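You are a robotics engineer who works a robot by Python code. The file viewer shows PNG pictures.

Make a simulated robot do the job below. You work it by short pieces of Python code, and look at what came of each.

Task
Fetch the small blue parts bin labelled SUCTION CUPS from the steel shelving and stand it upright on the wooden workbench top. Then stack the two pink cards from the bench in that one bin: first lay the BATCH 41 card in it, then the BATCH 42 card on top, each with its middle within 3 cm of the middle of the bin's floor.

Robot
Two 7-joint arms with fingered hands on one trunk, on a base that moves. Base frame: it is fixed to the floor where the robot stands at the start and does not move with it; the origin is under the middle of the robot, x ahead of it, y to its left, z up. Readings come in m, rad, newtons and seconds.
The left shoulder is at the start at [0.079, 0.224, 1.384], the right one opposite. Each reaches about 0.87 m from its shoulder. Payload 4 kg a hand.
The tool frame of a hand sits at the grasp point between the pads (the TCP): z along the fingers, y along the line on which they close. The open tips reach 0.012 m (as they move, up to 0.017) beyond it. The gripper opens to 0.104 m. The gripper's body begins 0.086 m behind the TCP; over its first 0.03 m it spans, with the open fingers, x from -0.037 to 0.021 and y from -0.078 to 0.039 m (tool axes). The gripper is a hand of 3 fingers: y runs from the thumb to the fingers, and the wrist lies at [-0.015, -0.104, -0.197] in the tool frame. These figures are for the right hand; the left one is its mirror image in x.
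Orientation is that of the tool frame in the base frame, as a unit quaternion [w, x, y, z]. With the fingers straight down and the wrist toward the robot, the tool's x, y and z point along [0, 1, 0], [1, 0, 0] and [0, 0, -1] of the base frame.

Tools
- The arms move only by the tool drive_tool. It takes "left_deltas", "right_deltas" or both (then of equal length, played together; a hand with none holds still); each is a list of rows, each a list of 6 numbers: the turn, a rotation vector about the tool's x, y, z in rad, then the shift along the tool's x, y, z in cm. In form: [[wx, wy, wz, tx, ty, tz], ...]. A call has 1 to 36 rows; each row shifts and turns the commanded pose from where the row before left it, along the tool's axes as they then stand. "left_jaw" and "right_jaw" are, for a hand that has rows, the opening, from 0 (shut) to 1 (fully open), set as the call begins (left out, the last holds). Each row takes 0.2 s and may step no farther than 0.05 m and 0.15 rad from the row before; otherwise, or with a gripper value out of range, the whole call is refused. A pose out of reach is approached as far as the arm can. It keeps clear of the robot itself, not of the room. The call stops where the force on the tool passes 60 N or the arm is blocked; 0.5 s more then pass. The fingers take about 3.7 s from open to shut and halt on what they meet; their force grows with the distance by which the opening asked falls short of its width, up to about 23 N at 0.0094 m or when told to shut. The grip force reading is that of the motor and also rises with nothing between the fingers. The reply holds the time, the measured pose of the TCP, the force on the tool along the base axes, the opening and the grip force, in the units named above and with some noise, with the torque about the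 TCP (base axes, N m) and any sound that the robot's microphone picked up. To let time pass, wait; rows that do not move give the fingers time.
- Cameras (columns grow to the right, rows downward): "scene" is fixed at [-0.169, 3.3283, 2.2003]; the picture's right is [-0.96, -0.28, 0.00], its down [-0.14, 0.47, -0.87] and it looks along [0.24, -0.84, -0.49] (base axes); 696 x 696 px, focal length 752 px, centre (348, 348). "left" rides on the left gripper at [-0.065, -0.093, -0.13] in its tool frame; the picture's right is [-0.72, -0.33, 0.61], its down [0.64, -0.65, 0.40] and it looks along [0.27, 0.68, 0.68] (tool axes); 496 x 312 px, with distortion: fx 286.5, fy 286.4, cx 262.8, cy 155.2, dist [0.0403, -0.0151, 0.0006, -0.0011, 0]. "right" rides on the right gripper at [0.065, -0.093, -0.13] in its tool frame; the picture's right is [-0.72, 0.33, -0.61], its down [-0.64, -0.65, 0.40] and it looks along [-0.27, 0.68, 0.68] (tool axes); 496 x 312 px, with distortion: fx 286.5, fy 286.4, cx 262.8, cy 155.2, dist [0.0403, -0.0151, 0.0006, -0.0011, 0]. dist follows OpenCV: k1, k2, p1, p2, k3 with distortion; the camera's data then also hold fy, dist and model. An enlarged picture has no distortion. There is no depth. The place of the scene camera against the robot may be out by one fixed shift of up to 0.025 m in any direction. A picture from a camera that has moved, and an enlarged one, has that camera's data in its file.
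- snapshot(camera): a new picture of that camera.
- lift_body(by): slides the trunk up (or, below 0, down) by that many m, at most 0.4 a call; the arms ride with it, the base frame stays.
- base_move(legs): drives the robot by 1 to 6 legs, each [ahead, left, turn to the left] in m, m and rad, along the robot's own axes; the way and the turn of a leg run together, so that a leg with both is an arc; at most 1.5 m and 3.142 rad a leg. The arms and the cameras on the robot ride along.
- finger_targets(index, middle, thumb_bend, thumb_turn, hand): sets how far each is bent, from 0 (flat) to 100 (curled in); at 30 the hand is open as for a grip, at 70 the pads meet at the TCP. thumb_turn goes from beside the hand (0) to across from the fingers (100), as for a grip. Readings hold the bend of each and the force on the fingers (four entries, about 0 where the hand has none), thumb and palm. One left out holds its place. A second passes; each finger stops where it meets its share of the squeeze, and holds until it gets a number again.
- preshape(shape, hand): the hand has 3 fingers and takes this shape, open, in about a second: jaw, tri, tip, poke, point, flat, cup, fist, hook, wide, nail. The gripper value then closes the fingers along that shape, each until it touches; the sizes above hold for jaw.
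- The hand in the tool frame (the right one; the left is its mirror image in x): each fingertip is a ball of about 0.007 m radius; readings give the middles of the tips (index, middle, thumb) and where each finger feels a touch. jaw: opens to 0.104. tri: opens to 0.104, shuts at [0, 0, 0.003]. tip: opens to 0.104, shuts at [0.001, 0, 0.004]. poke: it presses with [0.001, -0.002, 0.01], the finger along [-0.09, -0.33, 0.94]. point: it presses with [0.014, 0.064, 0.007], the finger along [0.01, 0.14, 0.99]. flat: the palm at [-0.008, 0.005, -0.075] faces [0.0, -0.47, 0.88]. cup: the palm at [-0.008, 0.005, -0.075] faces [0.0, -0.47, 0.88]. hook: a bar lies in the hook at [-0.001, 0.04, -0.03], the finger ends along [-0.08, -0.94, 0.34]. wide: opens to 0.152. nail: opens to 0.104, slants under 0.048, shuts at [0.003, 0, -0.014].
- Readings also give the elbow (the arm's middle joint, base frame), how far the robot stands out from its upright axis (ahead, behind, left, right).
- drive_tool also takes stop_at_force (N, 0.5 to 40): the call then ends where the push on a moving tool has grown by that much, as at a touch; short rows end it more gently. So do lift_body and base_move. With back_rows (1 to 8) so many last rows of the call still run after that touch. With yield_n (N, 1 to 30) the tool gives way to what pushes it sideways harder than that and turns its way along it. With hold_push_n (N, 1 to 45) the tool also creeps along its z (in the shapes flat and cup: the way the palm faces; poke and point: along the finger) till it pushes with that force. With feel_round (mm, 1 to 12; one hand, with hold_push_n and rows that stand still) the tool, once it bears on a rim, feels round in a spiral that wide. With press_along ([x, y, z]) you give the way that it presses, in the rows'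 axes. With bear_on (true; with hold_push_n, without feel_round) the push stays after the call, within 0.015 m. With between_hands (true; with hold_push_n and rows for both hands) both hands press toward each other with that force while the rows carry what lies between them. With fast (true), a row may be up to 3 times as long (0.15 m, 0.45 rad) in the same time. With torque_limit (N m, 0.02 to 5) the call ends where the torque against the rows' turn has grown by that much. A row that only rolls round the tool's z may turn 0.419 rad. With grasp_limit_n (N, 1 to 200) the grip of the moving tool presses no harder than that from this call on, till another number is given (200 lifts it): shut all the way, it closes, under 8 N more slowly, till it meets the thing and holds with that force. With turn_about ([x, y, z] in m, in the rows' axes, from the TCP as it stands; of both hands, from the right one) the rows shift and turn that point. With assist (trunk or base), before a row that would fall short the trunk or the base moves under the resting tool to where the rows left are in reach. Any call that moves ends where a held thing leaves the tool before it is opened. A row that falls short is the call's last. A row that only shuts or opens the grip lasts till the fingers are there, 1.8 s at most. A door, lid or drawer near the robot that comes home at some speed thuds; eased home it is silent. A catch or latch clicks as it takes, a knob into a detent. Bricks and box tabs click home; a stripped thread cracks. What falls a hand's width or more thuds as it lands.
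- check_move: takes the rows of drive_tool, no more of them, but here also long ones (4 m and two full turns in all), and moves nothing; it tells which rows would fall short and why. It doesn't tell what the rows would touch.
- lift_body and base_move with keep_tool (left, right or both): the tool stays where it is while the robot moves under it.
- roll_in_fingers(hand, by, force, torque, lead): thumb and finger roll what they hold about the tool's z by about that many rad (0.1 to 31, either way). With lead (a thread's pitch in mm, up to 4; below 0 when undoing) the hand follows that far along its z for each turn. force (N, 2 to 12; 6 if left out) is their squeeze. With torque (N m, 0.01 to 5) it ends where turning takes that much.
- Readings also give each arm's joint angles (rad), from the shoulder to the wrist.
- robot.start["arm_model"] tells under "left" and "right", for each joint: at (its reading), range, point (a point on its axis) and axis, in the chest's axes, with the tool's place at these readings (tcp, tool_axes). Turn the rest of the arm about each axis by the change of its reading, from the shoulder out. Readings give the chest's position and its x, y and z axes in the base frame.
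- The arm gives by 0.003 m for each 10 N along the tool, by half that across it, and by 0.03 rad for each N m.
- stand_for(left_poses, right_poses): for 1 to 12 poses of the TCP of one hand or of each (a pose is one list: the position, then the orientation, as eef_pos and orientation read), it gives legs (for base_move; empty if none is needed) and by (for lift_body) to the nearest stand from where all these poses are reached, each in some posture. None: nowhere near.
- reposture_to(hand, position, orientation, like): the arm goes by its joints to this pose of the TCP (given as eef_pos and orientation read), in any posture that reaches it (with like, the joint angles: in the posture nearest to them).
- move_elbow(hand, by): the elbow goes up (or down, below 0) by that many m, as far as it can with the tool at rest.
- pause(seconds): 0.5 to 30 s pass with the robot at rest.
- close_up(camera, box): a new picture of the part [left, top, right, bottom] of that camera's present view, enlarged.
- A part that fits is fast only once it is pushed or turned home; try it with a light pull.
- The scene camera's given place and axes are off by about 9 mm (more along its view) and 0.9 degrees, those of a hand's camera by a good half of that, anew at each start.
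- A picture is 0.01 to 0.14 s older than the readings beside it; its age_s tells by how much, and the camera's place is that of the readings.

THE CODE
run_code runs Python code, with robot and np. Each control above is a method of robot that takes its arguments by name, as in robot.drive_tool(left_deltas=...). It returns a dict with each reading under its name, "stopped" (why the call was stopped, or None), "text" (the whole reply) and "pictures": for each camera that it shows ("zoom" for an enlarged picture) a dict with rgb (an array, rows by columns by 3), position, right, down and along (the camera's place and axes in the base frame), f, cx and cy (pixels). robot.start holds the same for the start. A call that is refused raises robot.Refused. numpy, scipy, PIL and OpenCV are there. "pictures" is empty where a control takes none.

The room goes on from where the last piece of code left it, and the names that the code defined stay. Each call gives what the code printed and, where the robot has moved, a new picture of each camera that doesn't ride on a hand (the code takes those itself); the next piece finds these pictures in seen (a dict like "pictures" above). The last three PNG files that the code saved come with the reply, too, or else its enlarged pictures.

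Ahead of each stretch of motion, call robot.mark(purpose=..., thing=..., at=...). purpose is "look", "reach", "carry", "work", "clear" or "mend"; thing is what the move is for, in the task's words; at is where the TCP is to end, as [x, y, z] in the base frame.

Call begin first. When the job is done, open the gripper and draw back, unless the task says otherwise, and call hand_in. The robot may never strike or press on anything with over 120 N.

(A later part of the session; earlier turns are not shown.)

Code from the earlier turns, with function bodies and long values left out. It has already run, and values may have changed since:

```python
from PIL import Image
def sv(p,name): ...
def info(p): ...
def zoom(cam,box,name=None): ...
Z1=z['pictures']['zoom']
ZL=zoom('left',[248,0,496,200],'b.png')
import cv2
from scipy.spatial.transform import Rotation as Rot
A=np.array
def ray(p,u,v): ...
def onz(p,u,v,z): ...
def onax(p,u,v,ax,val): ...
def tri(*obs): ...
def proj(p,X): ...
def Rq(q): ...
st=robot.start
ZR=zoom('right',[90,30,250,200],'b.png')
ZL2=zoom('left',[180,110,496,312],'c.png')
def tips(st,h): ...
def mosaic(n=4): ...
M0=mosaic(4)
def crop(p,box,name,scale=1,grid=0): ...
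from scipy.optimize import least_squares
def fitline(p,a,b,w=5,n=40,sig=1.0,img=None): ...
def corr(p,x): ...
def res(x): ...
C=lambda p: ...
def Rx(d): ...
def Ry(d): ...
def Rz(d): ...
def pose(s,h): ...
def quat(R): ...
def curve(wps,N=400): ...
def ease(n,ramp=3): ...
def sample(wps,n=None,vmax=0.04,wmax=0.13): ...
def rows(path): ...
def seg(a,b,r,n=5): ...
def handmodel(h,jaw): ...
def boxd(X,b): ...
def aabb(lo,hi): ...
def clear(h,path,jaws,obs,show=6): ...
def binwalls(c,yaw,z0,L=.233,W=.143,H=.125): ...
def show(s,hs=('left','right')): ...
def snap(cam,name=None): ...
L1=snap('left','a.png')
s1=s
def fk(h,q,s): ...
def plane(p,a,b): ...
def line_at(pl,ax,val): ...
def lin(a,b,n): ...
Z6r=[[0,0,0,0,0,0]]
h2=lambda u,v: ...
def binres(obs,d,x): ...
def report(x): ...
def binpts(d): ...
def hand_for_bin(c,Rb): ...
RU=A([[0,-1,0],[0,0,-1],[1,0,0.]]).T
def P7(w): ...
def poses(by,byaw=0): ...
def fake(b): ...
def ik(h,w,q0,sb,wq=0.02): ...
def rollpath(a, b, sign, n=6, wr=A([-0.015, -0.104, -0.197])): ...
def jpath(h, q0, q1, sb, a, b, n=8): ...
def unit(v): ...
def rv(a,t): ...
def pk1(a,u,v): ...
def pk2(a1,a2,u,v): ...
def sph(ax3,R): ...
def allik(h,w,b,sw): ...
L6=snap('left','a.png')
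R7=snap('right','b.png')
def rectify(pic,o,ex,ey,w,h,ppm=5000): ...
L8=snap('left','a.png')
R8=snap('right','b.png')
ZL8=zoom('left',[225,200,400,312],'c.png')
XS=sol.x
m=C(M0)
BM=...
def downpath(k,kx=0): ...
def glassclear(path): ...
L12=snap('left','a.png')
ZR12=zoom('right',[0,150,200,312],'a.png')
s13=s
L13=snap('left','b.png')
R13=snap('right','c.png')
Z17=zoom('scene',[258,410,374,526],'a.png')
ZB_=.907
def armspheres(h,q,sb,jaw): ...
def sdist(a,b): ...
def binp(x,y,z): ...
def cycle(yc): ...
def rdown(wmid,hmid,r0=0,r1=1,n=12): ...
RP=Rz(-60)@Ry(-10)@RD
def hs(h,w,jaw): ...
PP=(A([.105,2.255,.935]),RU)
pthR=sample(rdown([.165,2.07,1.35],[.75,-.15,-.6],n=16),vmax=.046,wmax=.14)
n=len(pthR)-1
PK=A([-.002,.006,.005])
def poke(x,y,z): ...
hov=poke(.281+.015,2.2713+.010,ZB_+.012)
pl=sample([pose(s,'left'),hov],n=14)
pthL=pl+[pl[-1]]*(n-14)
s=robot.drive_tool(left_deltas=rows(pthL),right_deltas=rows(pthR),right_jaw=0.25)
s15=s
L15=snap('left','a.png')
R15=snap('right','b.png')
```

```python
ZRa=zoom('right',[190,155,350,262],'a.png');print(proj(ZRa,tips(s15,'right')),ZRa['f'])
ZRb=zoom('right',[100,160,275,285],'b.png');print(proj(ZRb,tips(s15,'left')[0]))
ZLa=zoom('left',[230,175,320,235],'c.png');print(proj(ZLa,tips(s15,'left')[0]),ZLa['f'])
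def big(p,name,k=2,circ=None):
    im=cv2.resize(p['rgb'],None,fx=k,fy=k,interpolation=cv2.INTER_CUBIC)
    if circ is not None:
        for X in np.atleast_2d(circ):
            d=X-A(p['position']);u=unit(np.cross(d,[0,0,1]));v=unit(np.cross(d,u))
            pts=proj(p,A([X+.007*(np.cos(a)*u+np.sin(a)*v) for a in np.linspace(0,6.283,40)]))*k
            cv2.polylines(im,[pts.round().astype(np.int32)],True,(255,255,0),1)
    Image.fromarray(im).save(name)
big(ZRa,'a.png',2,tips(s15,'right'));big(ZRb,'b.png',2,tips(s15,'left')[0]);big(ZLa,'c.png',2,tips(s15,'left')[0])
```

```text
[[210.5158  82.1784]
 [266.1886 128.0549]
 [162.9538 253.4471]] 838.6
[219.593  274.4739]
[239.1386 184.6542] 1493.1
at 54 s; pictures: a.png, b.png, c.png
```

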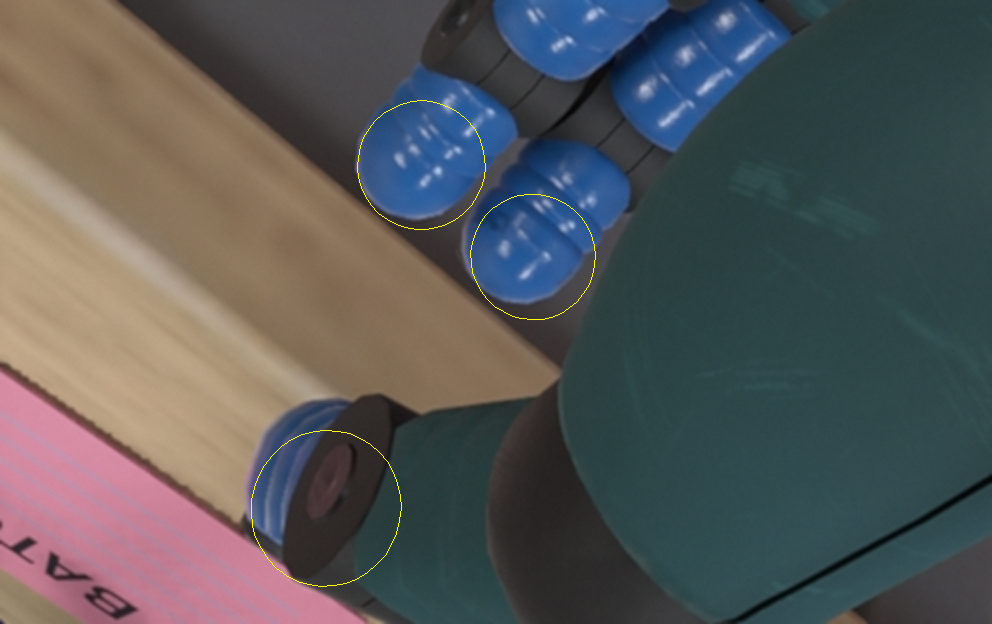

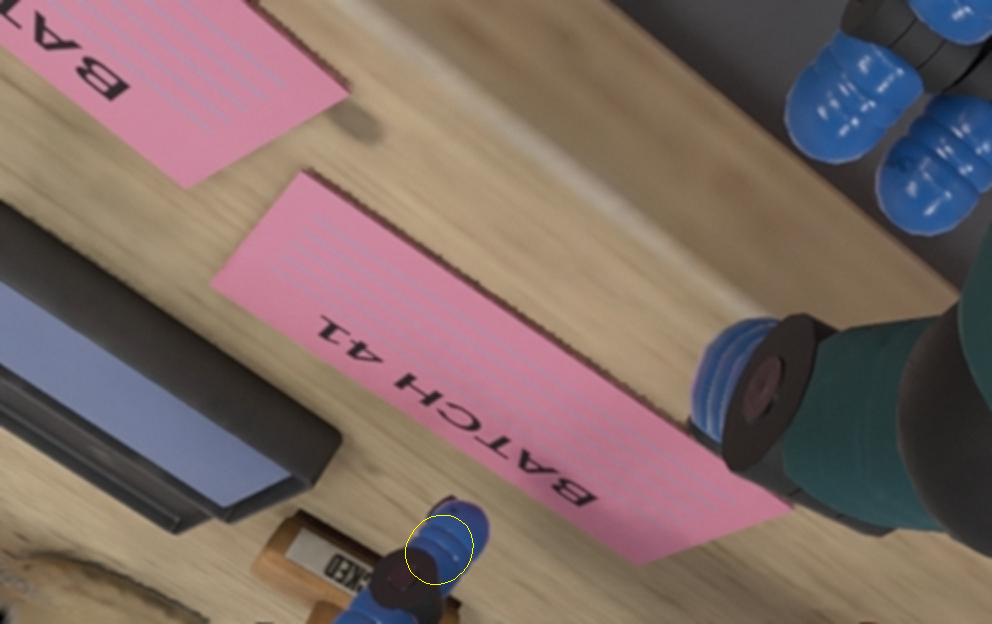

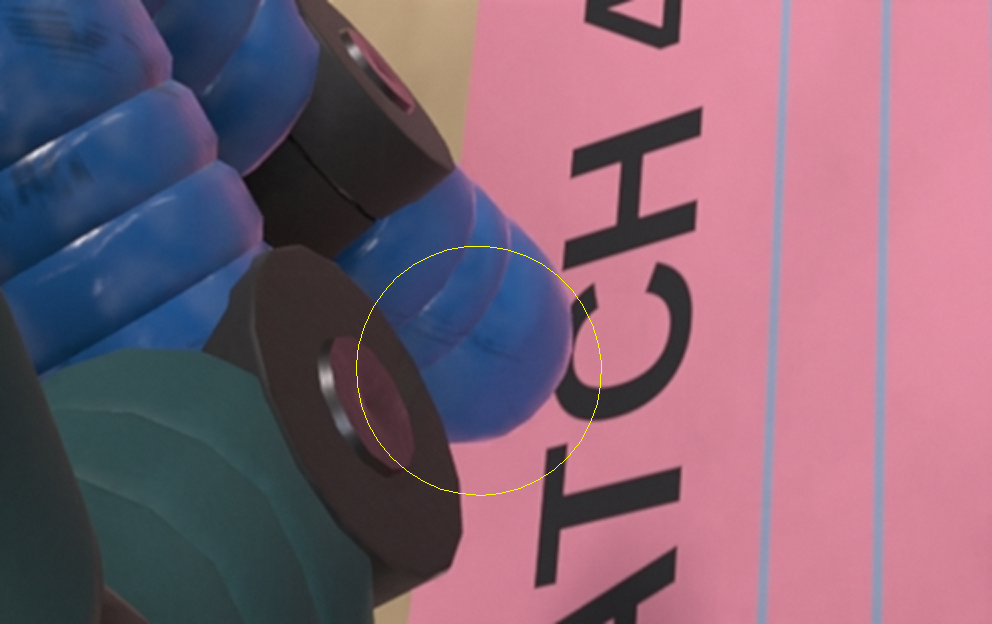

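```python
def mount(p,x,v=None):
    q=dict(p);B=np.c_[p['right'],p['down'],p['along']];u,_,vt=np.linalg.svd(B);B=u@vt
    B2=B@cv2.Rodrigues(A(x[:3],float))[0];pos=A(p['position'])+B@x[3:6]
    if v is not None: B2=cv2.Rodrigues(A(v[:3],float))[0]@B2;pos=pos+v[3:6]
    q['right'],q['down'],q['along']=B2.T;q['position']=pos;return q
views={'L0':'L','L1':'L','L6':'L','L8':'L','L10':'L','L12':'L','L13':'L','L15':'L','R7':'R','R8':'R','R12':'R','R13':'R','R15':'R'}
OBS=[('S',M0,k,uv) for k,uv in BM.items()]
OBS+=[('S',Z1,'spout',(400,182)),('S',Z1,'spot2',(459,442)),('S',M0,'yd',(1550,962)),('S',Z17,'bfl',(376,276))]
OBS+=[('L0',ZL,'spout',(93,207)),('L0',ZL2,'spot2',(198,243)),('L0',ZL2,'yd',(411,140)),('L0',ZL,'spot',(178,283)),('L1',L1,'spot',h2(455,606)),('L6',L6,'yd',h2(783,493)),('L6',L6,'spout',h2(162,115)),('R7',R7,'yd',h2(165,277))]
OBS+=[('L8',ZL8,k,uv) for k,uv in[('c41a',(170,232)),('c41d',(54,287)),('c42a',(340,233)),('c42d',(198,265)),('k1',(264,66)),('k2',(487,275))]]+[('L8',L8,'k3',h2(949,460))]
OBS+=[('L12',L12,k,h2(*uv)) for k,uv in[('k5',(937,208)),('k8',(920,97)),('k7',(824,75)),('k6',(690,96)),('bfl',(742,256))]]
OBS+=[('L13',L13,k,h2(*uv)) for k,uv in [('c41a',(710,378)),('c41b',(844,412)),('c41d',(615,585)),('c42a',(910,180)),('c42c',(936,431)),('c42d',(785,366)),('k1',(668,199))]]
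OBS+=[('L15',L15,k,h2(*uv)) for k,uv in [('c41a',(555,290)),('c41b',(718,217)),('c41c',(768,612)),('c41d',(517,617)),('c42c',(827,162)),('c42d',(629,227)),('c42a',(672,38))]]
OBS+=[('R8',R8,k,h2(*uv)) for k,uv in[('k3',(115,523)),('k4',(73,576)),('k5',(192,594)),('k6',(371,478)),('k7',(323,554)),('k8',(270,595))]]
OBS+=[('R12',ZR12,k,uv) for k,uv in[('k5',(179,280)),('k6',(347.5,171.5)),('k7',(303,244)),('k8',(252.5,283))]]
OBS+=[('R13',R13,k,h2(*uv)) for k,uv in[('c41a',(139,483)),('c41b',(91,543)),('c42a',(214,585)),('c42c',(68,576)),('c42d',(129,519))]]
OBS+=[('R15',ZRb,k,h2(*uv)) for k,uv in[('c41a',(210,284)),('c41b',(302,172)),('c41c',(792,511)),('c41d',(638,565)),('c42c',(349,95)),('c42d',(187,189))]]+[('R15',R15,'c42a',h2(20,218)),('R15',R15,'c42b',h2(50,135))]
names=sorted({o[2] for o in OBS if sum(o2[2]==o[2] for o2 in OBS)>1});OBS=[o for o in OBS if o[2] in names]
X0=A([tri(*[((C(p) if v=='S' else p),*uv) for v,p,k,uv in OBS if k==n_])[0] for n_ in names])
tr15=tips(s15,'right');tl15=tips(s15,'left')
OWN=[('R',ZRa,tr15[0],h2(417,158)),('R',ZRa,tr15[1],h2(524,243)),('R',ZRa,tr15[2],h2(320,482)),('R',ZR,tips(st,'right')[0],(438,209)),('R',ZR,tips(st,'right')[1],(466,235)),
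     ('L',ZLa,tl15[0],h2(460,328)),('L',ZL2,tips(st,'left')[0],(109,52)),('L',ZL2,tips(st,'left')[1],(86,75)),('L',L1,tips(s1,'left')[0],h2(518,333)),('L',L1,tips(s1,'left')[1],h2(482,364)),('L',L13,tips(s13,'left')[0],h2(524,349)),('L',L13,tips(s13,'left')[1],h2(490,379))]
vn=list(views)
def unpack(x): return x[:7],{'L':x[7:13],'R':x[13:19]},x[19],dict(zip(vn,x[20:20+6*len(vn)].reshape(-1,6))),dict(zip(names,x[20+6*len(vn):].reshape(-1,3)))
def bres(x):
    xs,mt,zb,vw,P=unpack(x);out=list(res(xs));cache={}
    for v,p,k,uv in OBS:
        if id(p) not in cache: cache[id(p)]=corr(p,xs) if v=='S' else mount(p,mt[views[v]],vw[v])
        out+=list((proj(cache[id(p)],P[k])-uv)/(1.0 if v=='S' or p['f']>300 else .6))
    for h_,p,X,uv in OWN:
        out+=list((proj(mount(p,mt[h_]),X)-uv)/p['f']*np.linalg.norm(X-p['position'])/.001)
    for h_ in 'LR': out+=list(mt[h_][:3]/.006)+list(mt[h_][3:]/.004)
    for v in vn: out+=list(vw[v][:3]/.003)+list(vw[v][3:]/.002)
    for k in names:
        if k[0]=='c': out.append((P[k][2]-zb-.0007)/.0003)
        if k[0]=='k': out.append((P[k][2]-zb)/.0003)
    return A(out)
x0=np.r_[XS,np.zeros(12),.905,np.zeros(6*len(vn)),X0.ravel()]
so=least_squares(bres,x0,loss='soft_l1',x_scale=.002,max_nfev=25)
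xs_,MT,zb_,VW,PW=unpack(so.x);print(so.cost,len(so.fun),xs_,MT,zb_)
for v in vn: print(v,VW[v])
for k in names:
    if k[0]=='c':print(k,PW[k])
```

```text
31.859867976839944 316 [-0.0096 -0.0052 -0.0123 -0.0165  0.0122 -0.0058 -0.0006] {'L': array([ 0.0066,  0.0034,  0.0002, -0.    ,  0.004 , -0.0028]), 'R': array([-0.0036, -0.002 ,  0.0017,  0.0014, -0.0002, -0.0069])} 0.8998214770370192
L0 [ 0.0008  0.0005 -0.0001 -0.0003 -0.0003 -0.001 ]
L1 [ 0.0001 -0.0002 -0.0001  0.0002  0.      0.0001]
L6 [-0.0004 -0.001   0.0003 -0.0001  0.0005  0.0009]
L8 [ 0.0003  0.0005 -0.0002 -0.0005 -0.     -0.0003]
L10 [-0.  0. -0.  0.  0.  0.]
L12 [-0.0011 -0.0009  0.0003  0.0002 -0.0004  0.0008]
L13 [ 0.0002  0.0009  0.0004 -0.      0.      0.0002]
L15 [-0.0005  0.0004 -0.0027 -0.0004  0.0007 -0.0002]
R7 [-0.0003 -0.0004 -0.0002  0.0002 -0.0002  0.    ]
R8 [ 0.0017  0.0004  0.0004 -0.0002  0.0009  0.0001]
R12 [-0.0001  0.0004 -0.0001 -0.0003 -0.      0.    ]
R13 [-0.001  -0.0001 -0.0003 -0.0002 -0.0005  0.0007]
R15 [-0.0004 -0.0004 -0.0008  0.0002 -0.0025 -0.0002]
c41a [0.3238 2.2121 0.9005]
c41b [0.2488 2.2066 0.9005]
c41c [0.2397 2.3332 0.9005]
c41d [0.3152 2.3384 0.9005]
c42a [0.2717 2.067  0.9005]
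c42b [0.1972 2.0762 0.9007]
c42c [0.2121 2.2019 0.9005]
c42d [0.2869 2.1928 0.9006]
at 54 s; pictures: none, as the robot has not moved
```

```python
XS=xs_;m=C(M0);ZB_=0.900
CL=lambda p:mount(p,MT['L']);CR=lambda p:mount(p,MT['R'])
print('edge',[onz(CL(L15),*h2(*uv),ZB_-.003) for uv in[(873,0),(991,400)]],[onz(CR(R15),*h2(*uv),ZB_-.001) for uv in[(0,75),(450,432),(700,622)]])
p,R=pose(s,'left')
mid=(p+[.001,-.003,-.011],R);end=(p+[.001,-.003,-.026],R)
s=robot.drive_tool(left_deltas=rows(lin((p,R),mid,3))+rows(lin(mid,end,8)),stop_at_force=1.5);show(s,['left']);s16=s
print(tips(s,'left')[0])
R16=snap('right','a.png')
```

```text
edge [array([0.1901, 2.1234, 0.897 ]), array([0.191, 2.288, 0.897])] [array([0.1887, 2.0587, 0.899 ]), array([0.1955, 2.2715, 0.899 ]), array([0.1906, 2.4476, 0.899 ])]
t 56.1 stopped stopped in row 9 (left hand): the force on the tool changed by as much as was asked; the commanded pose now lies on the row's line, as far along as the tool got base [-0.2455, 2.1963, 0.002] chest [-0.2384, 2.1968, 1.3826]
left pos [0.2951, 2.2855, 0.9123] q [0.084, 0.962, 0.257, 0.022] F [0.1, -0.5, 0.6] M [0.03, -0.01, 0.01] w 0.0001 gf 0.1 ff [0.1, 0.0, 0.0, 0.0, 0.1, 0.0] bend [71.0, 93.0, 100.0, 100.0]
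   tips [[-0.0027, 0.0001, 0.0025], [0.0092, -0.0032, -0.0474], [-0.0059, -0.0041, -0.0409]] q [0.866, 0.89, -1.456, 1.576, 1.396, -0.237, -0.293] elbow [0.0617, 2.617, 1.2608]
  > left joints allow a turn about the tool's z of: [0.0, 0.0]
  > stopped in row 9 (left hand): the force on the tool changed by as much as was asked; the commanded pose now lies on the row's line, as far along as the tool got
[0.293  2.2837 0.9099]
at 56 s; pictures: scene, a.png
```

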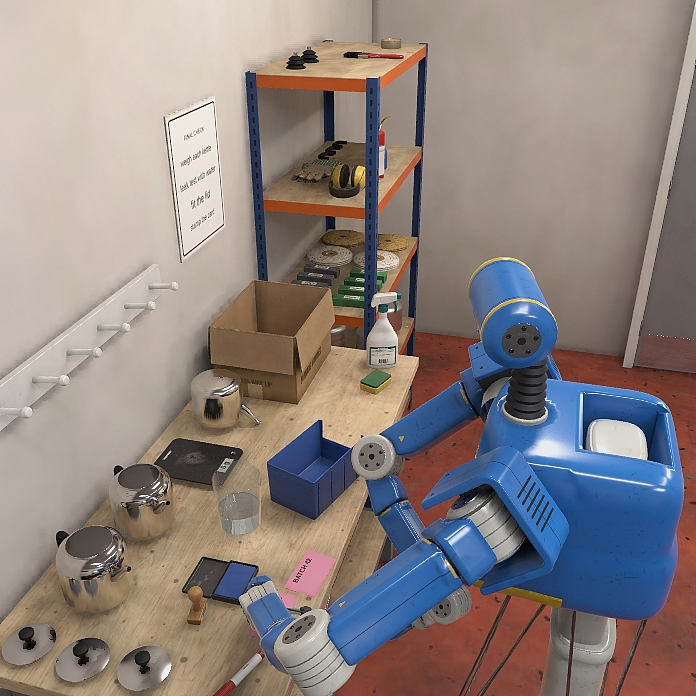

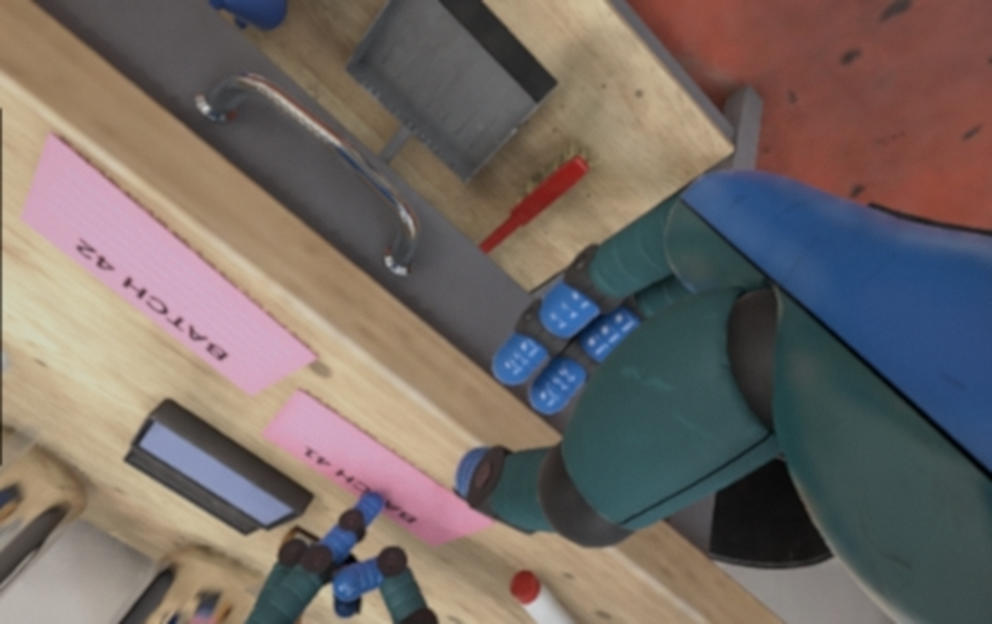

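```python
p,R=pose(s,'left')
end=(p+[-.082,.008,0],R)
path=sample([(p,R),(p+[-.03,.006,0],R),end],vmax=.009)
print(len(path),robot.check_move(left_deltas=rows(path))['text'])
robot.mark(purpose='work',thing='BATCH 41 card',at=end[0].tolist())
s=robot.drive_tool(left_deltas=Z6r*2+rows(path),hold_push_n=3.0,bear_on=True);show(s);s17=s
print(tips(s,'left')[0])
L17=snap('left','a.png');R17=snap('right','b.png')
```

```text
14 every row is in reach
left fingertips at the last pose, as now bent (base frame): [[0.212, 2.293, 0.91], [0.216, 2.309, 0.959], [0.203, 2.301, 0.953]]
t 59.4 stopped None base [-0.2455, 2.1963, 0.002] chest [-0.2393, 2.1986, 1.3822]
left pos [0.2134, 2.2939, 0.9108] q [0.084, 0.962, 0.257, 0.022] F [1.3, 1.5, 6.8] M [-0.06, 0.02, 0.0] w 0.0001 gf 0.0 ff [5.6, 0.1, 0.0, 0.0, 0.1, 0.0] bend [71.0, 93.0, 100.0, 100.0]
   tips [[-0.0026, -0.0005, 0.0025], [0.0092, -0.0032, -0.0474], [-0.0066, -0.0026, -0.0407]] q [0.578, 0.984, -1.25, 1.843, 0.899, -0.346, 0.017] elbow [-0.0068, 2.6552, 1.2328]
right pos [0.1035, 2.2532, 0.9359] q [-0.5, 0.5, -0.5, 0.5] F [0.0, 0.2, 0.5] M [0.0, 0.04, 0.04] w 0.0261 gf 0.0 ff [0.0, 0.0, 0.0, 0.0, 0.1, 0.0] bend [60.0, 60.0, 60.0, 100.0]
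   tips [[0.0059, 0.0199, 0.0044], [-0.0113, 0.0203, 0.0045], [0.0002, -0.0203, 0.0034]] q [1.127, -0.11, -2.183, 1.731, -2.862, 1.806, 2.531] elbow [0.097, 2.0752, 1.2201]
  > left_still pressing with: 3
  > left_touch: [[-0.0056, 0.0028, 0.0111], -, -]
  > left joints allow a turn about the tool's z of: [0.175, -1.92]
[0.2111 2.2927 0.9083]
at 59 s; pictures: scene, a.png, b.png
```

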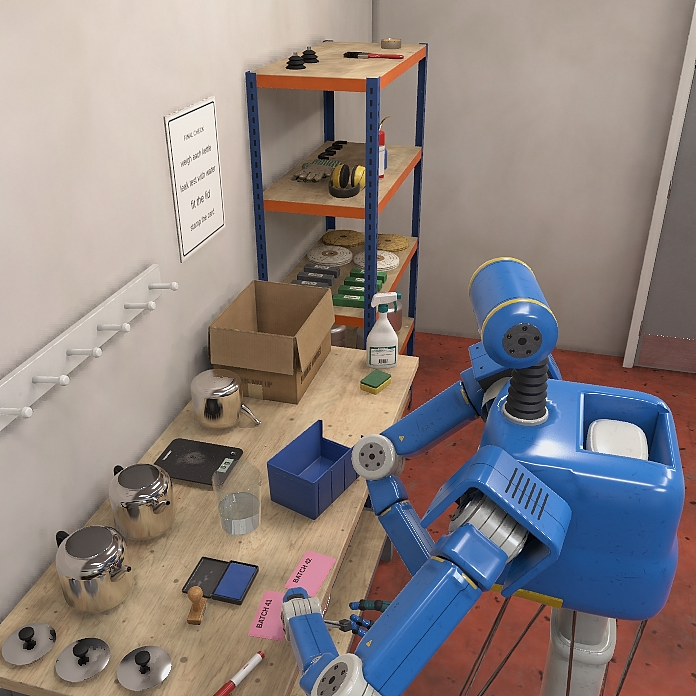

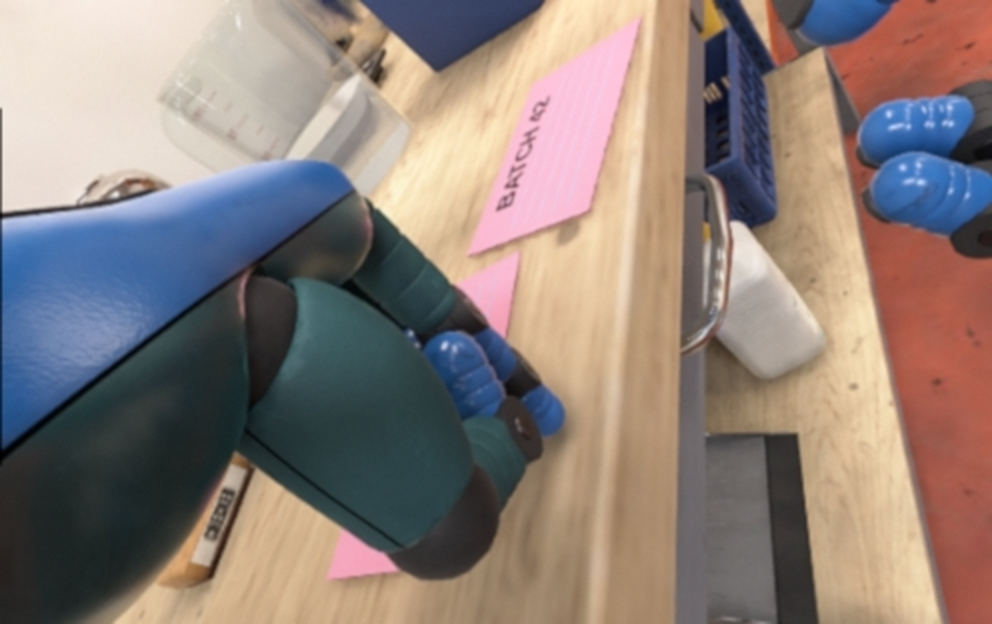

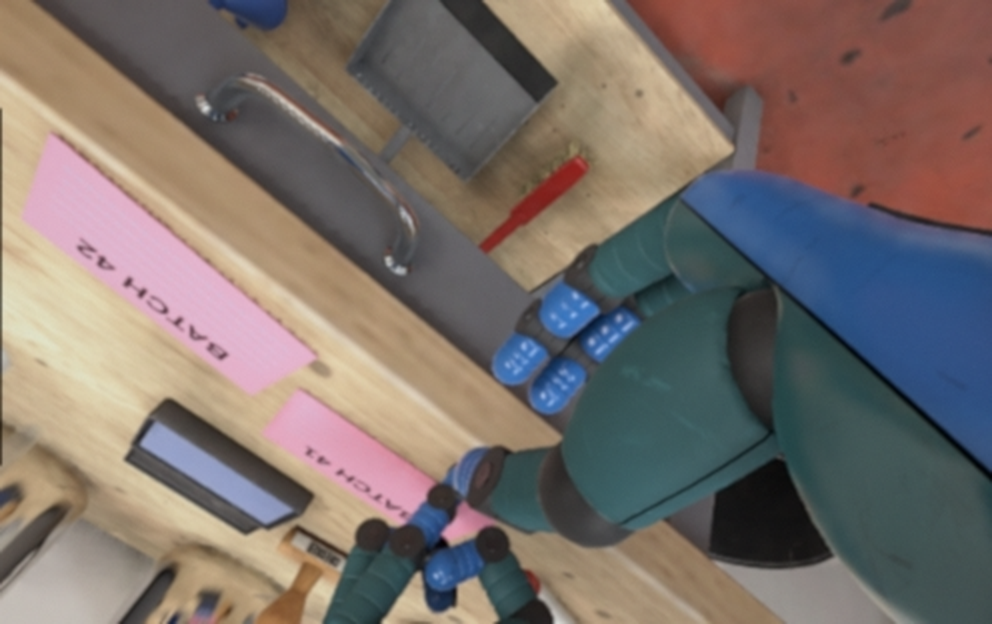

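```python
PT_=A([-.014,.063,.0])
def pt(x,y,z): return (A([x,y,z+.007])-RP@PT_,RP)
hov=pt(.296,2.282,ZB_+.026)
p,R=pose(s,'left');print(p,hov[0])
path=sample([(p,R),((p*.8+hov[0]*.2)+[0,0,.008],R),hov],vmax=.02)
print(robot.check_move(left_deltas=rows(path+[pt(.296,2.282,ZB_),pt(.21,2.29,ZB_)]))['text'])
robot.mark(purpose='mend',thing='BATCH 41 card',at=hov[0].tolist())
s=robot.drive_tool(left_deltas=rows(path));show(s,['left'])
s=robot.preshape(shape='point',hand='left');show(s,['left']);s18=s
print(tips(s,'left'))
L18=snap('left','a.png');R18=snap('right','b.png')
```

```text
[0.2134 2.2939 0.9108] [0.2771 2.3427 0.9221]
every row is in reach
left fingertips at the last pose, as now bent (base frame): [[0.189, 2.351, 0.89], [0.193, 2.367, 0.939], [0.181, 2.357, 0.933]]
t 61.7 stopped None base [-0.2455, 2.1963, 0.002] chest [-0.2373, 2.1982, 1.383]
left pos [0.2768, 2.3428, 0.9192] q [0.083, 0.963, 0.256, 0.021] F [-0.5, 0.1, -0.3] M [0.03, -0.01, -0.02] w 0.0001 gf 0.1 ff [0.0, 0.0, 0.0, 0.1, 0.0, 0.0] bend [71.0, 93.0, 100.0, 100.0]
   tips [[-0.0019, -0.0002, 0.003], [0.0092, -0.0032, -0.0474], [-0.0066, -0.0026, -0.0407]] q [0.819, 1.042, -1.449, 1.653, 1.714, -0.215, -0.641] elbow [0.0347, 2.6564, 1.2836]
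  > left joints allow a turn about the tool's z of: [0.0, 0.0]
t 63.3 stopped None base [-0.2455, 2.1963, 0.002] chest [-0.2372, 2.1982, 1.383]
left pos [0.2766, 2.3425, 0.9195] q [0.084, 0.963, 0.256, 0.022] F [-0.1, -0.5, 0.1] M [-0.01, -0.01, 0.02] w 0.0001 gf 0.1 ff [0.0, 0.1, 0.1, 0.0, 0.1, 0.1] bend [27.0, 96.0, 99.0, 61.0]
   tips [[-0.014, 0.0637, 0.0], [0.0103, -0.0074, -0.052], [-0.0186, 0.0333, -0.0252]] q [0.82, 1.042, -1.45, 1.655, 1.709, -0.213, -0.635] elbow [0.0346, 2.6566, 1.285]
[[0.2956 2.2811 0.9305]
 [0.2775 2.3618 0.9694]
 [0.2746 2.3086 0.9501]]
at 63 s; pictures: scene, a.png, b.png
```

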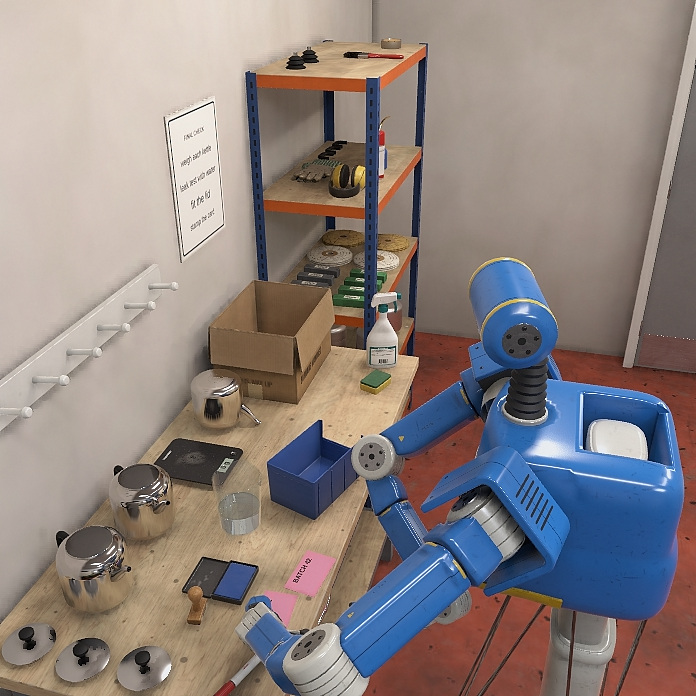

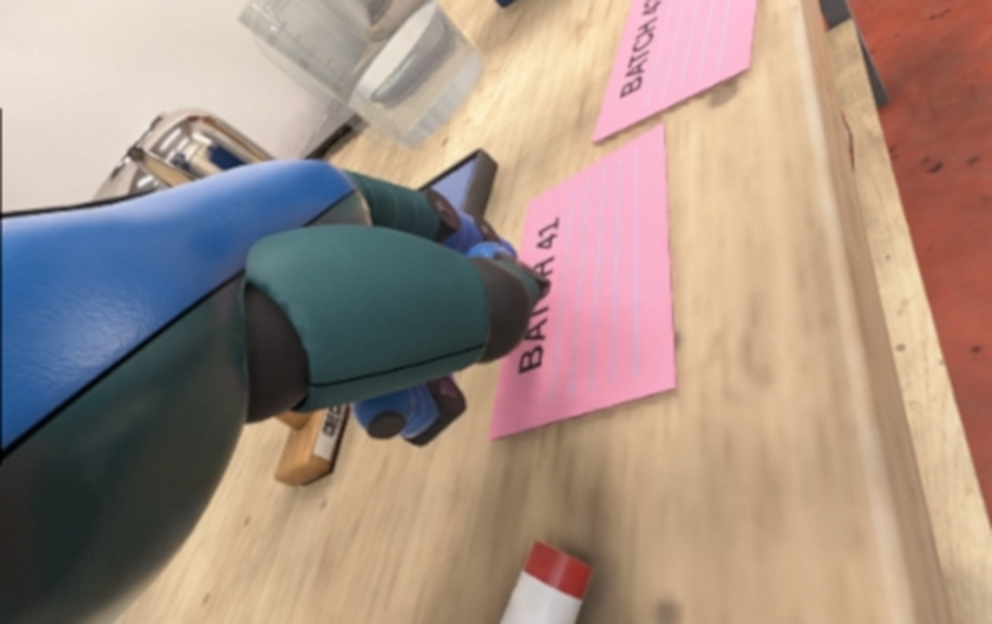

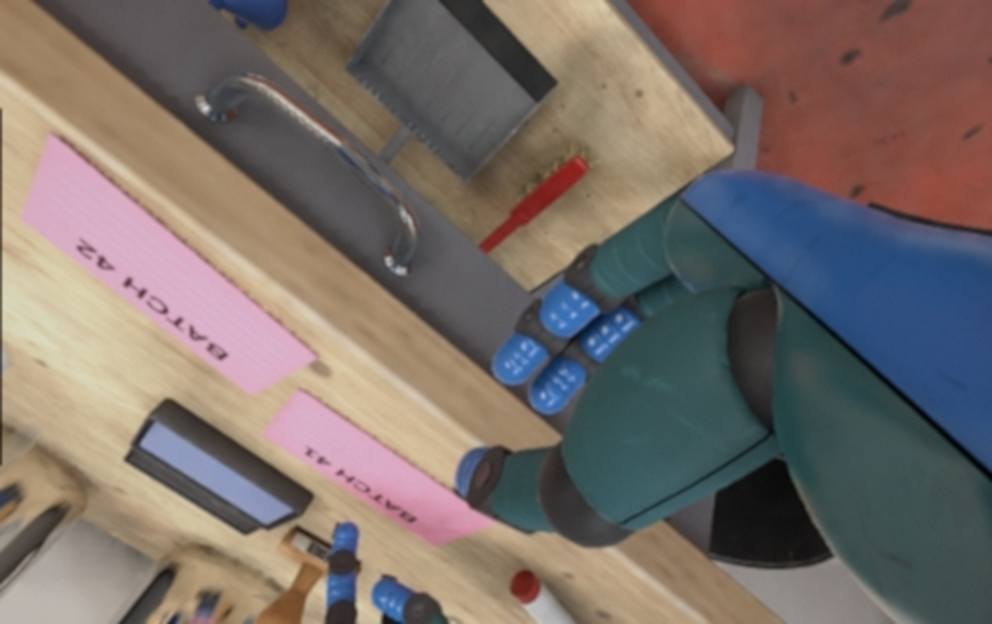

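```python
p,R=pose(s,'left')
mid=(p+[-.001,.001,-.017],R);end=(p+[-.001,.001,-.029],R)
robot.mark(purpose='reach',thing='BATCH 41 card',at=(p+[-.001,.001,-.023]).tolist())
s=robot.drive_tool(left_deltas=rows(lin((p,R),mid,4))+rows(lin(mid,end,7)),stop_at_force=1.5);show(s,['left']);s19=s
print(tips(s,'left')[0])
R19=snap('right','c.png')
if s['stopped'] and tips(s,'left')[0][2]<.9105:
    p,R=pose(s,'left')
    end=(p+[-.082,.008,0],R)
    path=sample([(p,R),(p+[-.03,.006,0],R),end],vmax=.008)
    robot.mark(purpose='work',thing='BATCH 41 card',at=end[0].tolist())
    s=robot.drive_tool(left_deltas=Z6r*2+rows(path),hold_push_n=2.5,bear_on=True);show(s,['left']);s20=s
    print(tips(s,'left')[0])
    L20=snap('left','a.png');R20=snap('right','b.png')
```

```text
t 65.7 stopped stopped in row 9 (left hand): the force on the tool changed by as much as was asked; the commanded pose now lies on the row's line, as far along as the tool got base [-0.2455, 2.1963, 0.002] chest [-0.2372, 2.198, 1.383]
left pos [0.2771, 2.3435, 0.8965] q [0.083, 0.962, 0.258, 0.022] F [-0.2, -0.3, 0.9] M [-0.03, 0.01, 0.03] w 0.0958 gf 0.0 ff [0.6, 0.1, 0.1, 0.1, 0.0, 0.1] bend [29.0, 100.0, 99.0, 87.0]
   tips [[-0.0135, 0.0633, -0.0018], [0.0091, -0.0073, -0.0573], [-0.0188, 0.031, -0.0273]] q [0.75, 0.997, -1.396, 1.593, 1.759, -0.229, -0.744] elbow [0.0287, 2.6502, 1.2612]
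  > left_touch: [[-0.0131, 0.0621, 0.0052], -, -]
  > left joints allow a turn about the tool's z of: [2.793, 0.0]
  > stopped in row 9 (left hand): the force on the tool changed by as much as was asked; the commanded pose now lies on the row's line, as far along as the tool got
[0.2965 2.283  0.9091]
t 69.5 stopped None base [-0.2455, 2.1963, 0.002] chest [-0.2389, 2.1989, 1.3825]
left pos [0.1953, 2.3497, 0.8955] q [0.09, 0.962, 0.258, 0.023] F [2.2, 0.1, 5.4] M [-0.3, -0.06, 0.12] w 0.0958 gf 0.0 ff [5.3, 0.1, 0.0, 0.0, 0.0, 0.1] bend [29.0, 100.0, 99.0, 87.0]
   tips [[-0.0141, 0.0627, 0.0001], [0.0091, -0.0073, -0.0573], [-0.0188, 0.031, -0.0273]] q [0.553, 1.114, -1.319, 1.841, 1.138, -0.187, -0.23] elbow [-0.0246, 2.6836, 1.2537]
  > left_still pressing with: 2.5
  > left_touch: [[-0.0138, 0.0612, 0.0041], -, -]
  > left joints allow a turn about the tool's z of: [0.0, -1.92]
[0.2139 2.2893 0.907 ]
at 70 s; pictures: scene, c.png, a.png, b.png
```

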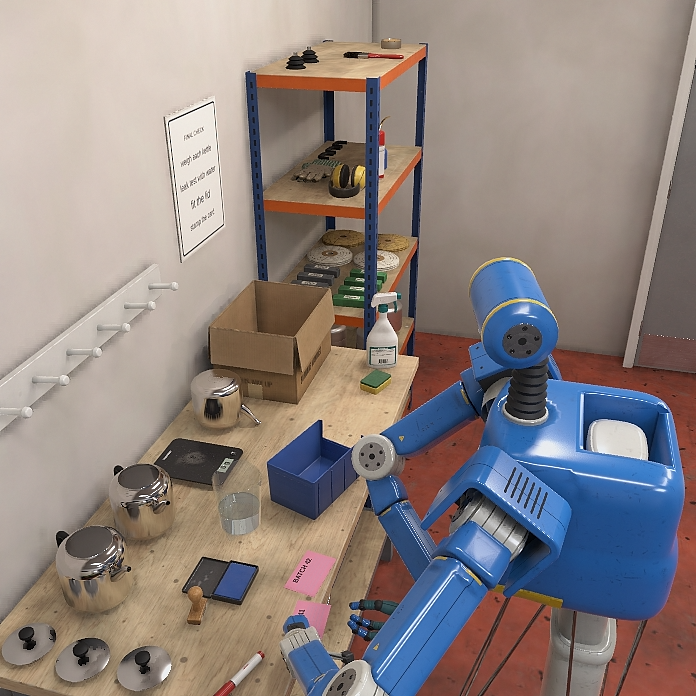

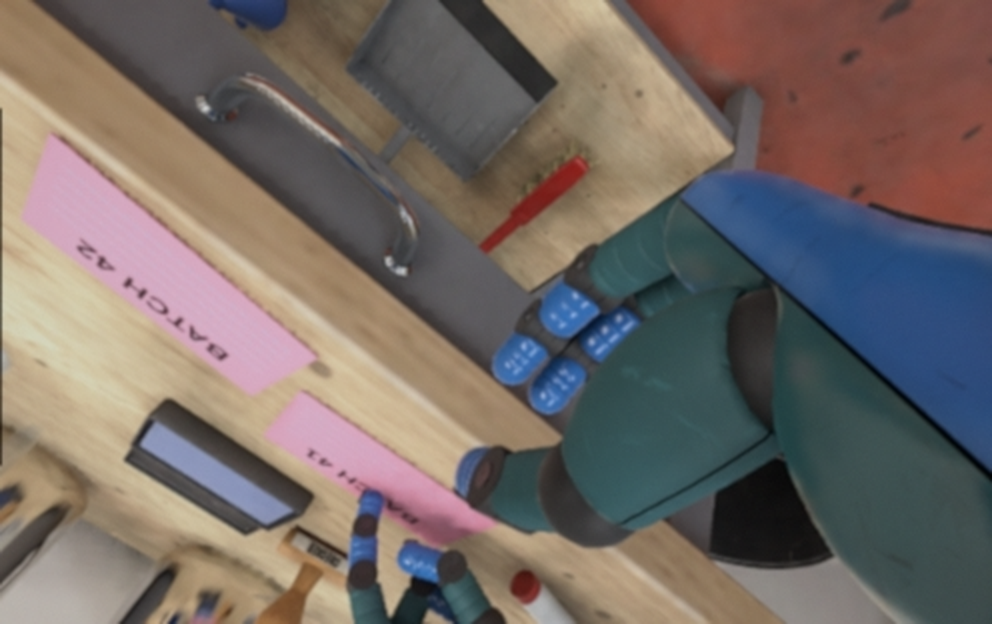

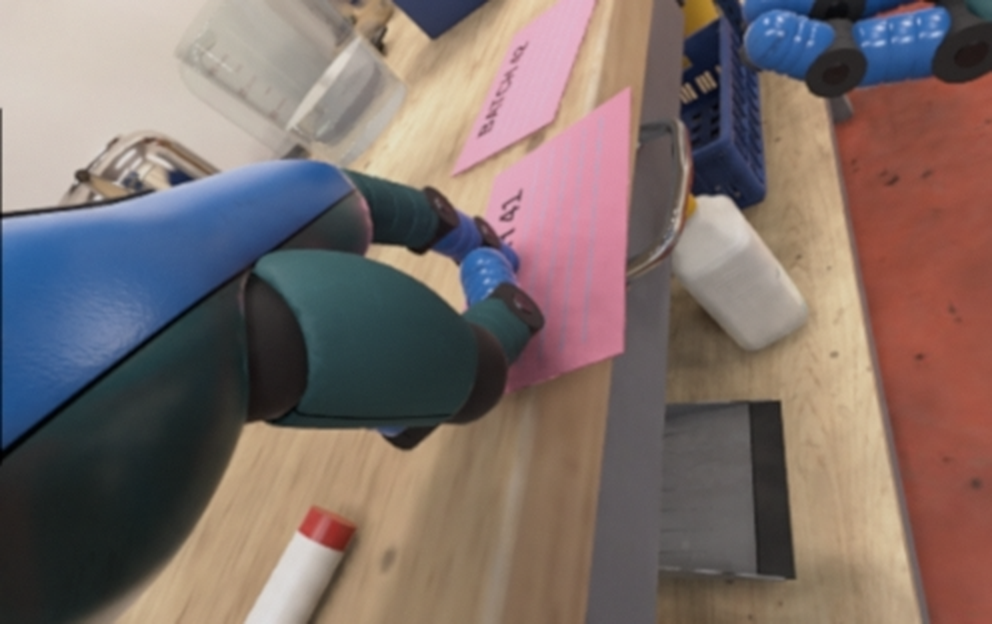

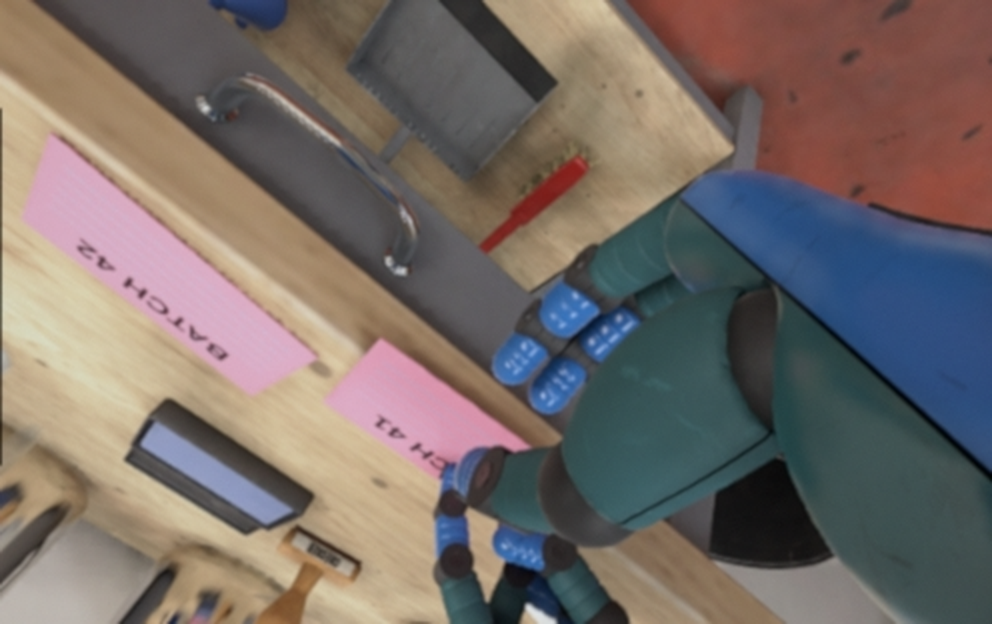

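```python
zc=.9007
Z20=zoom('scene',[270,560,386,676],'a.png')
cb_L=onz(CL(L20),*h2(630,87),zc);cc_L=onz(CL(L20),*h2(624,351),zc)
R20c=mount(R20,MT['R'],VW['R15'])
ca_R=onz(R20c,*h2(326,397),zc);cb_R=onz(R20c,*h2(380,339),zc);ce_R=onz(R20c,*h2(528,447),zc)
print(cb_L,cc_L,ca_R,cb_R,ce_R)
print('right tips seen by left cam',proj(CL(L20),tips(s20,'right'))*2,proj(CL(L17),tips(s17,'right'))*2,'by scene',proj(C(Z20),tips(s20,'right')))
print('edge',[onz(CL(L17),*h2(*uv),.899) for uv in[(650,20),(595,610)]],'lower',[onax(CL(L17),*h2(*uv),0,.19) for uv in[(688,20),(675,610)]])
pl=[plane(CL(L17),h2(688,20),h2(675,610)),plane(R20c,h2(40,0),h2(480,365)),plane(CL(L18),h2(818,0),h2(962,620))]
print('lower edge line',line_at(pl,1,2.27))
print('handle',tri((CL(L17),*h2(722,320)),(R20c,*h2(412,220))),tri((CL(L17),*h2(714,183)),(R20c,*h2(245,78))))
```

```text
[0.1698 2.2118 0.9007] [0.1597 2.3387 0.9007] [0.2376 2.2184 0.9007] [0.169  2.2131 0.9007] [0.1628 2.2918 0.9007]
right tips seen by left cam [[ 776.4472    5.8545]
 [ 780.3908   41.2083]
 [ 710.3095 -123.5151]] [[906.8866 128.8496]
 [923.1077 184.1806]
 [851.8804 -10.5501]] by scene [[502.8722 346.7638]
 [489.8519 384.8777]
 [501.6049 279.2647]]
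edge [array([0.1935, 2.0822, 0.899 ]), array([0.1928, 2.3442, 0.899 ])] lower [array([0.19  , 2.0431, 0.8699]), array([0.19  , 2.3375, 0.8679])]
lower edge line (array([0.1926, 2.27  , 0.8611]), array([-0.0014,  0.0007,  0.0008,  0.    ]))
handle (array([0.2084, 2.1942, 0.7992]), [0.0007, 0.0007]) (array([0.216 , 2.0847, 0.7931]), [0.0021, 0.0021])
at 70 s; pictures: a.png
```

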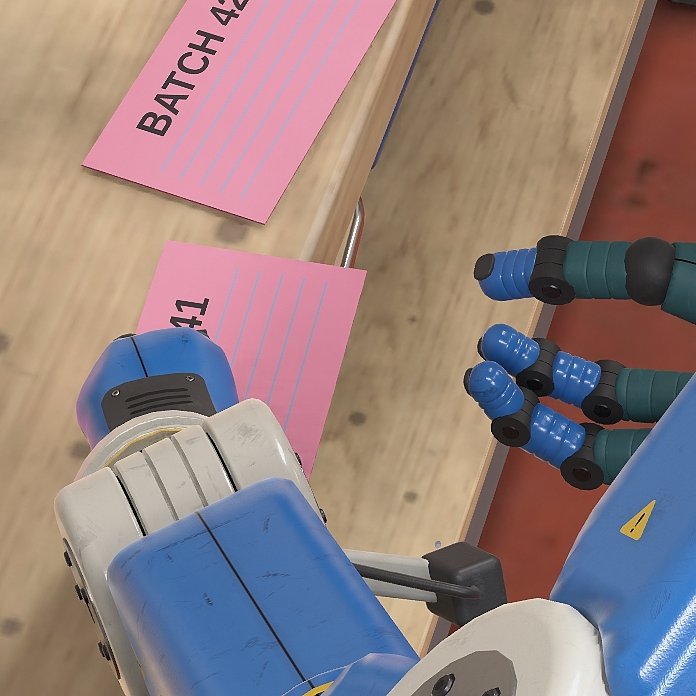

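```python
G41=(A([.1735,2.274,.8997]),Rz(4.5)@RU)
p,R=pose(s,'right')
path=sample([(p,R),(A([.14,2.2705,.903]),G41[1]),G41],vmax=.015)
t=robot.check_move(right_deltas=rows(path+cycle(2.274)[1:]))['text'];print(len(path),t)
print(robot.check_move(right_deltas=rows(path))['text'])
```

```text
10 every row is in reach
right fingertips at the last pose, as now bent (base frame): [[0.293, 1.838, 1.058], [0.298, 1.854, 1.058], [0.328, 1.833, 1.077]]
every row is in reach
right fingertips at the last pose, as now bent (base frame): [[0.178, 2.268, 0.88], [0.177, 2.285, 0.88], [0.177, 2.274, 0.92]]
at 70 s; pictures: scene
```

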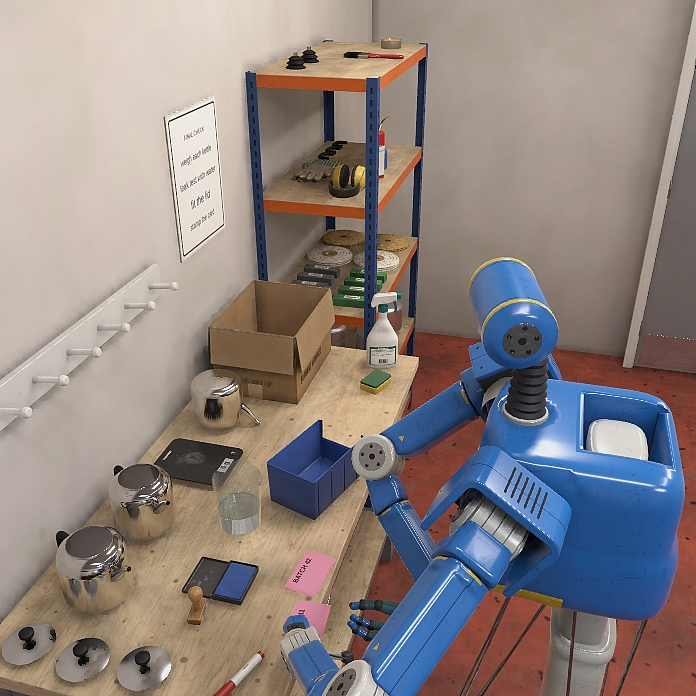

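```python
robot.mark(purpose='reach',thing='BATCH 41 card',at=G41[0].tolist())
s=robot.drive_tool(right_deltas=rows(path),right_jaw=0.2);show(s);s21=s
print(pose(s,'right')[0]-G41[0],Rot.from_matrix(pose(s,'right')[1]@G41[1].T).as_rotvec(),tips(s,'right'))
L21=snap('left','a.png');R21=snap('right','b.png');Z21=zoom('scene',[270,560,386,676],'c.png')
```

```text
t 71.7 stopped None base [-0.2455, 2.1963, 0.002] chest [-0.2391, 2.1994, 1.3824]
left pos [0.1936, 2.3525, 0.8971] q [0.086, 0.962, 0.257, 0.021] F [0.8, 0.0, 4.3] M [-0.17, -0.03, 0.01] w 0.0958 gf 0.1 ff [3.0, 0.1, 0.0, 0.0, 0.1, 0.0] bend [29.0, 100.0, 99.0, 87.0]
   tips [[-0.0141, 0.0627, 0.0001], [0.0091, -0.0073, -0.0573], [-0.0188, 0.031, -0.0273]] q [0.555, 1.121, -1.319, 1.85, 1.138, -0.195, -0.23] elbow [-0.0284, 2.6831, 1.2584]
right pos [0.1732, 2.2739, 0.9006] q [0.52, -0.518, 0.479, -0.482] F [0.3, -0.1, 0.7] M [0.02, -0.02, 0.01] w 0.0216 gf 0.0 ff [0.0, 0.1, 0.1, 0.1, 0.0, 0.0] bend [62.0, 62.0, 62.0, 100.0]
   tips [[0.0057, 0.0171, 0.0043], [-0.0106, 0.018, 0.0047], [0.0003, -0.0186, 0.0029]] q [1.192, -0.122, -2.244, 1.522, -2.862, 1.522, 2.503] elbow [0.1037, 2.0863, 1.2346]
  > left_still pressing with: 2.5
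  > left_touch: [[-0.0143, 0.0607, 0.0052], -, -]
  > right joints allow a turn about the tool's z of: [0.175, -0.349]
[-0.0003 -0.0001  0.0009] [-0.0008 -0.005  -0.0015] [[0.178  2.2685 0.8835]
 [0.1772 2.2848 0.8826]
 [0.176  2.2738 0.9192]]
at 72 s; pictures: scene, a.png, b.png, c.png
```

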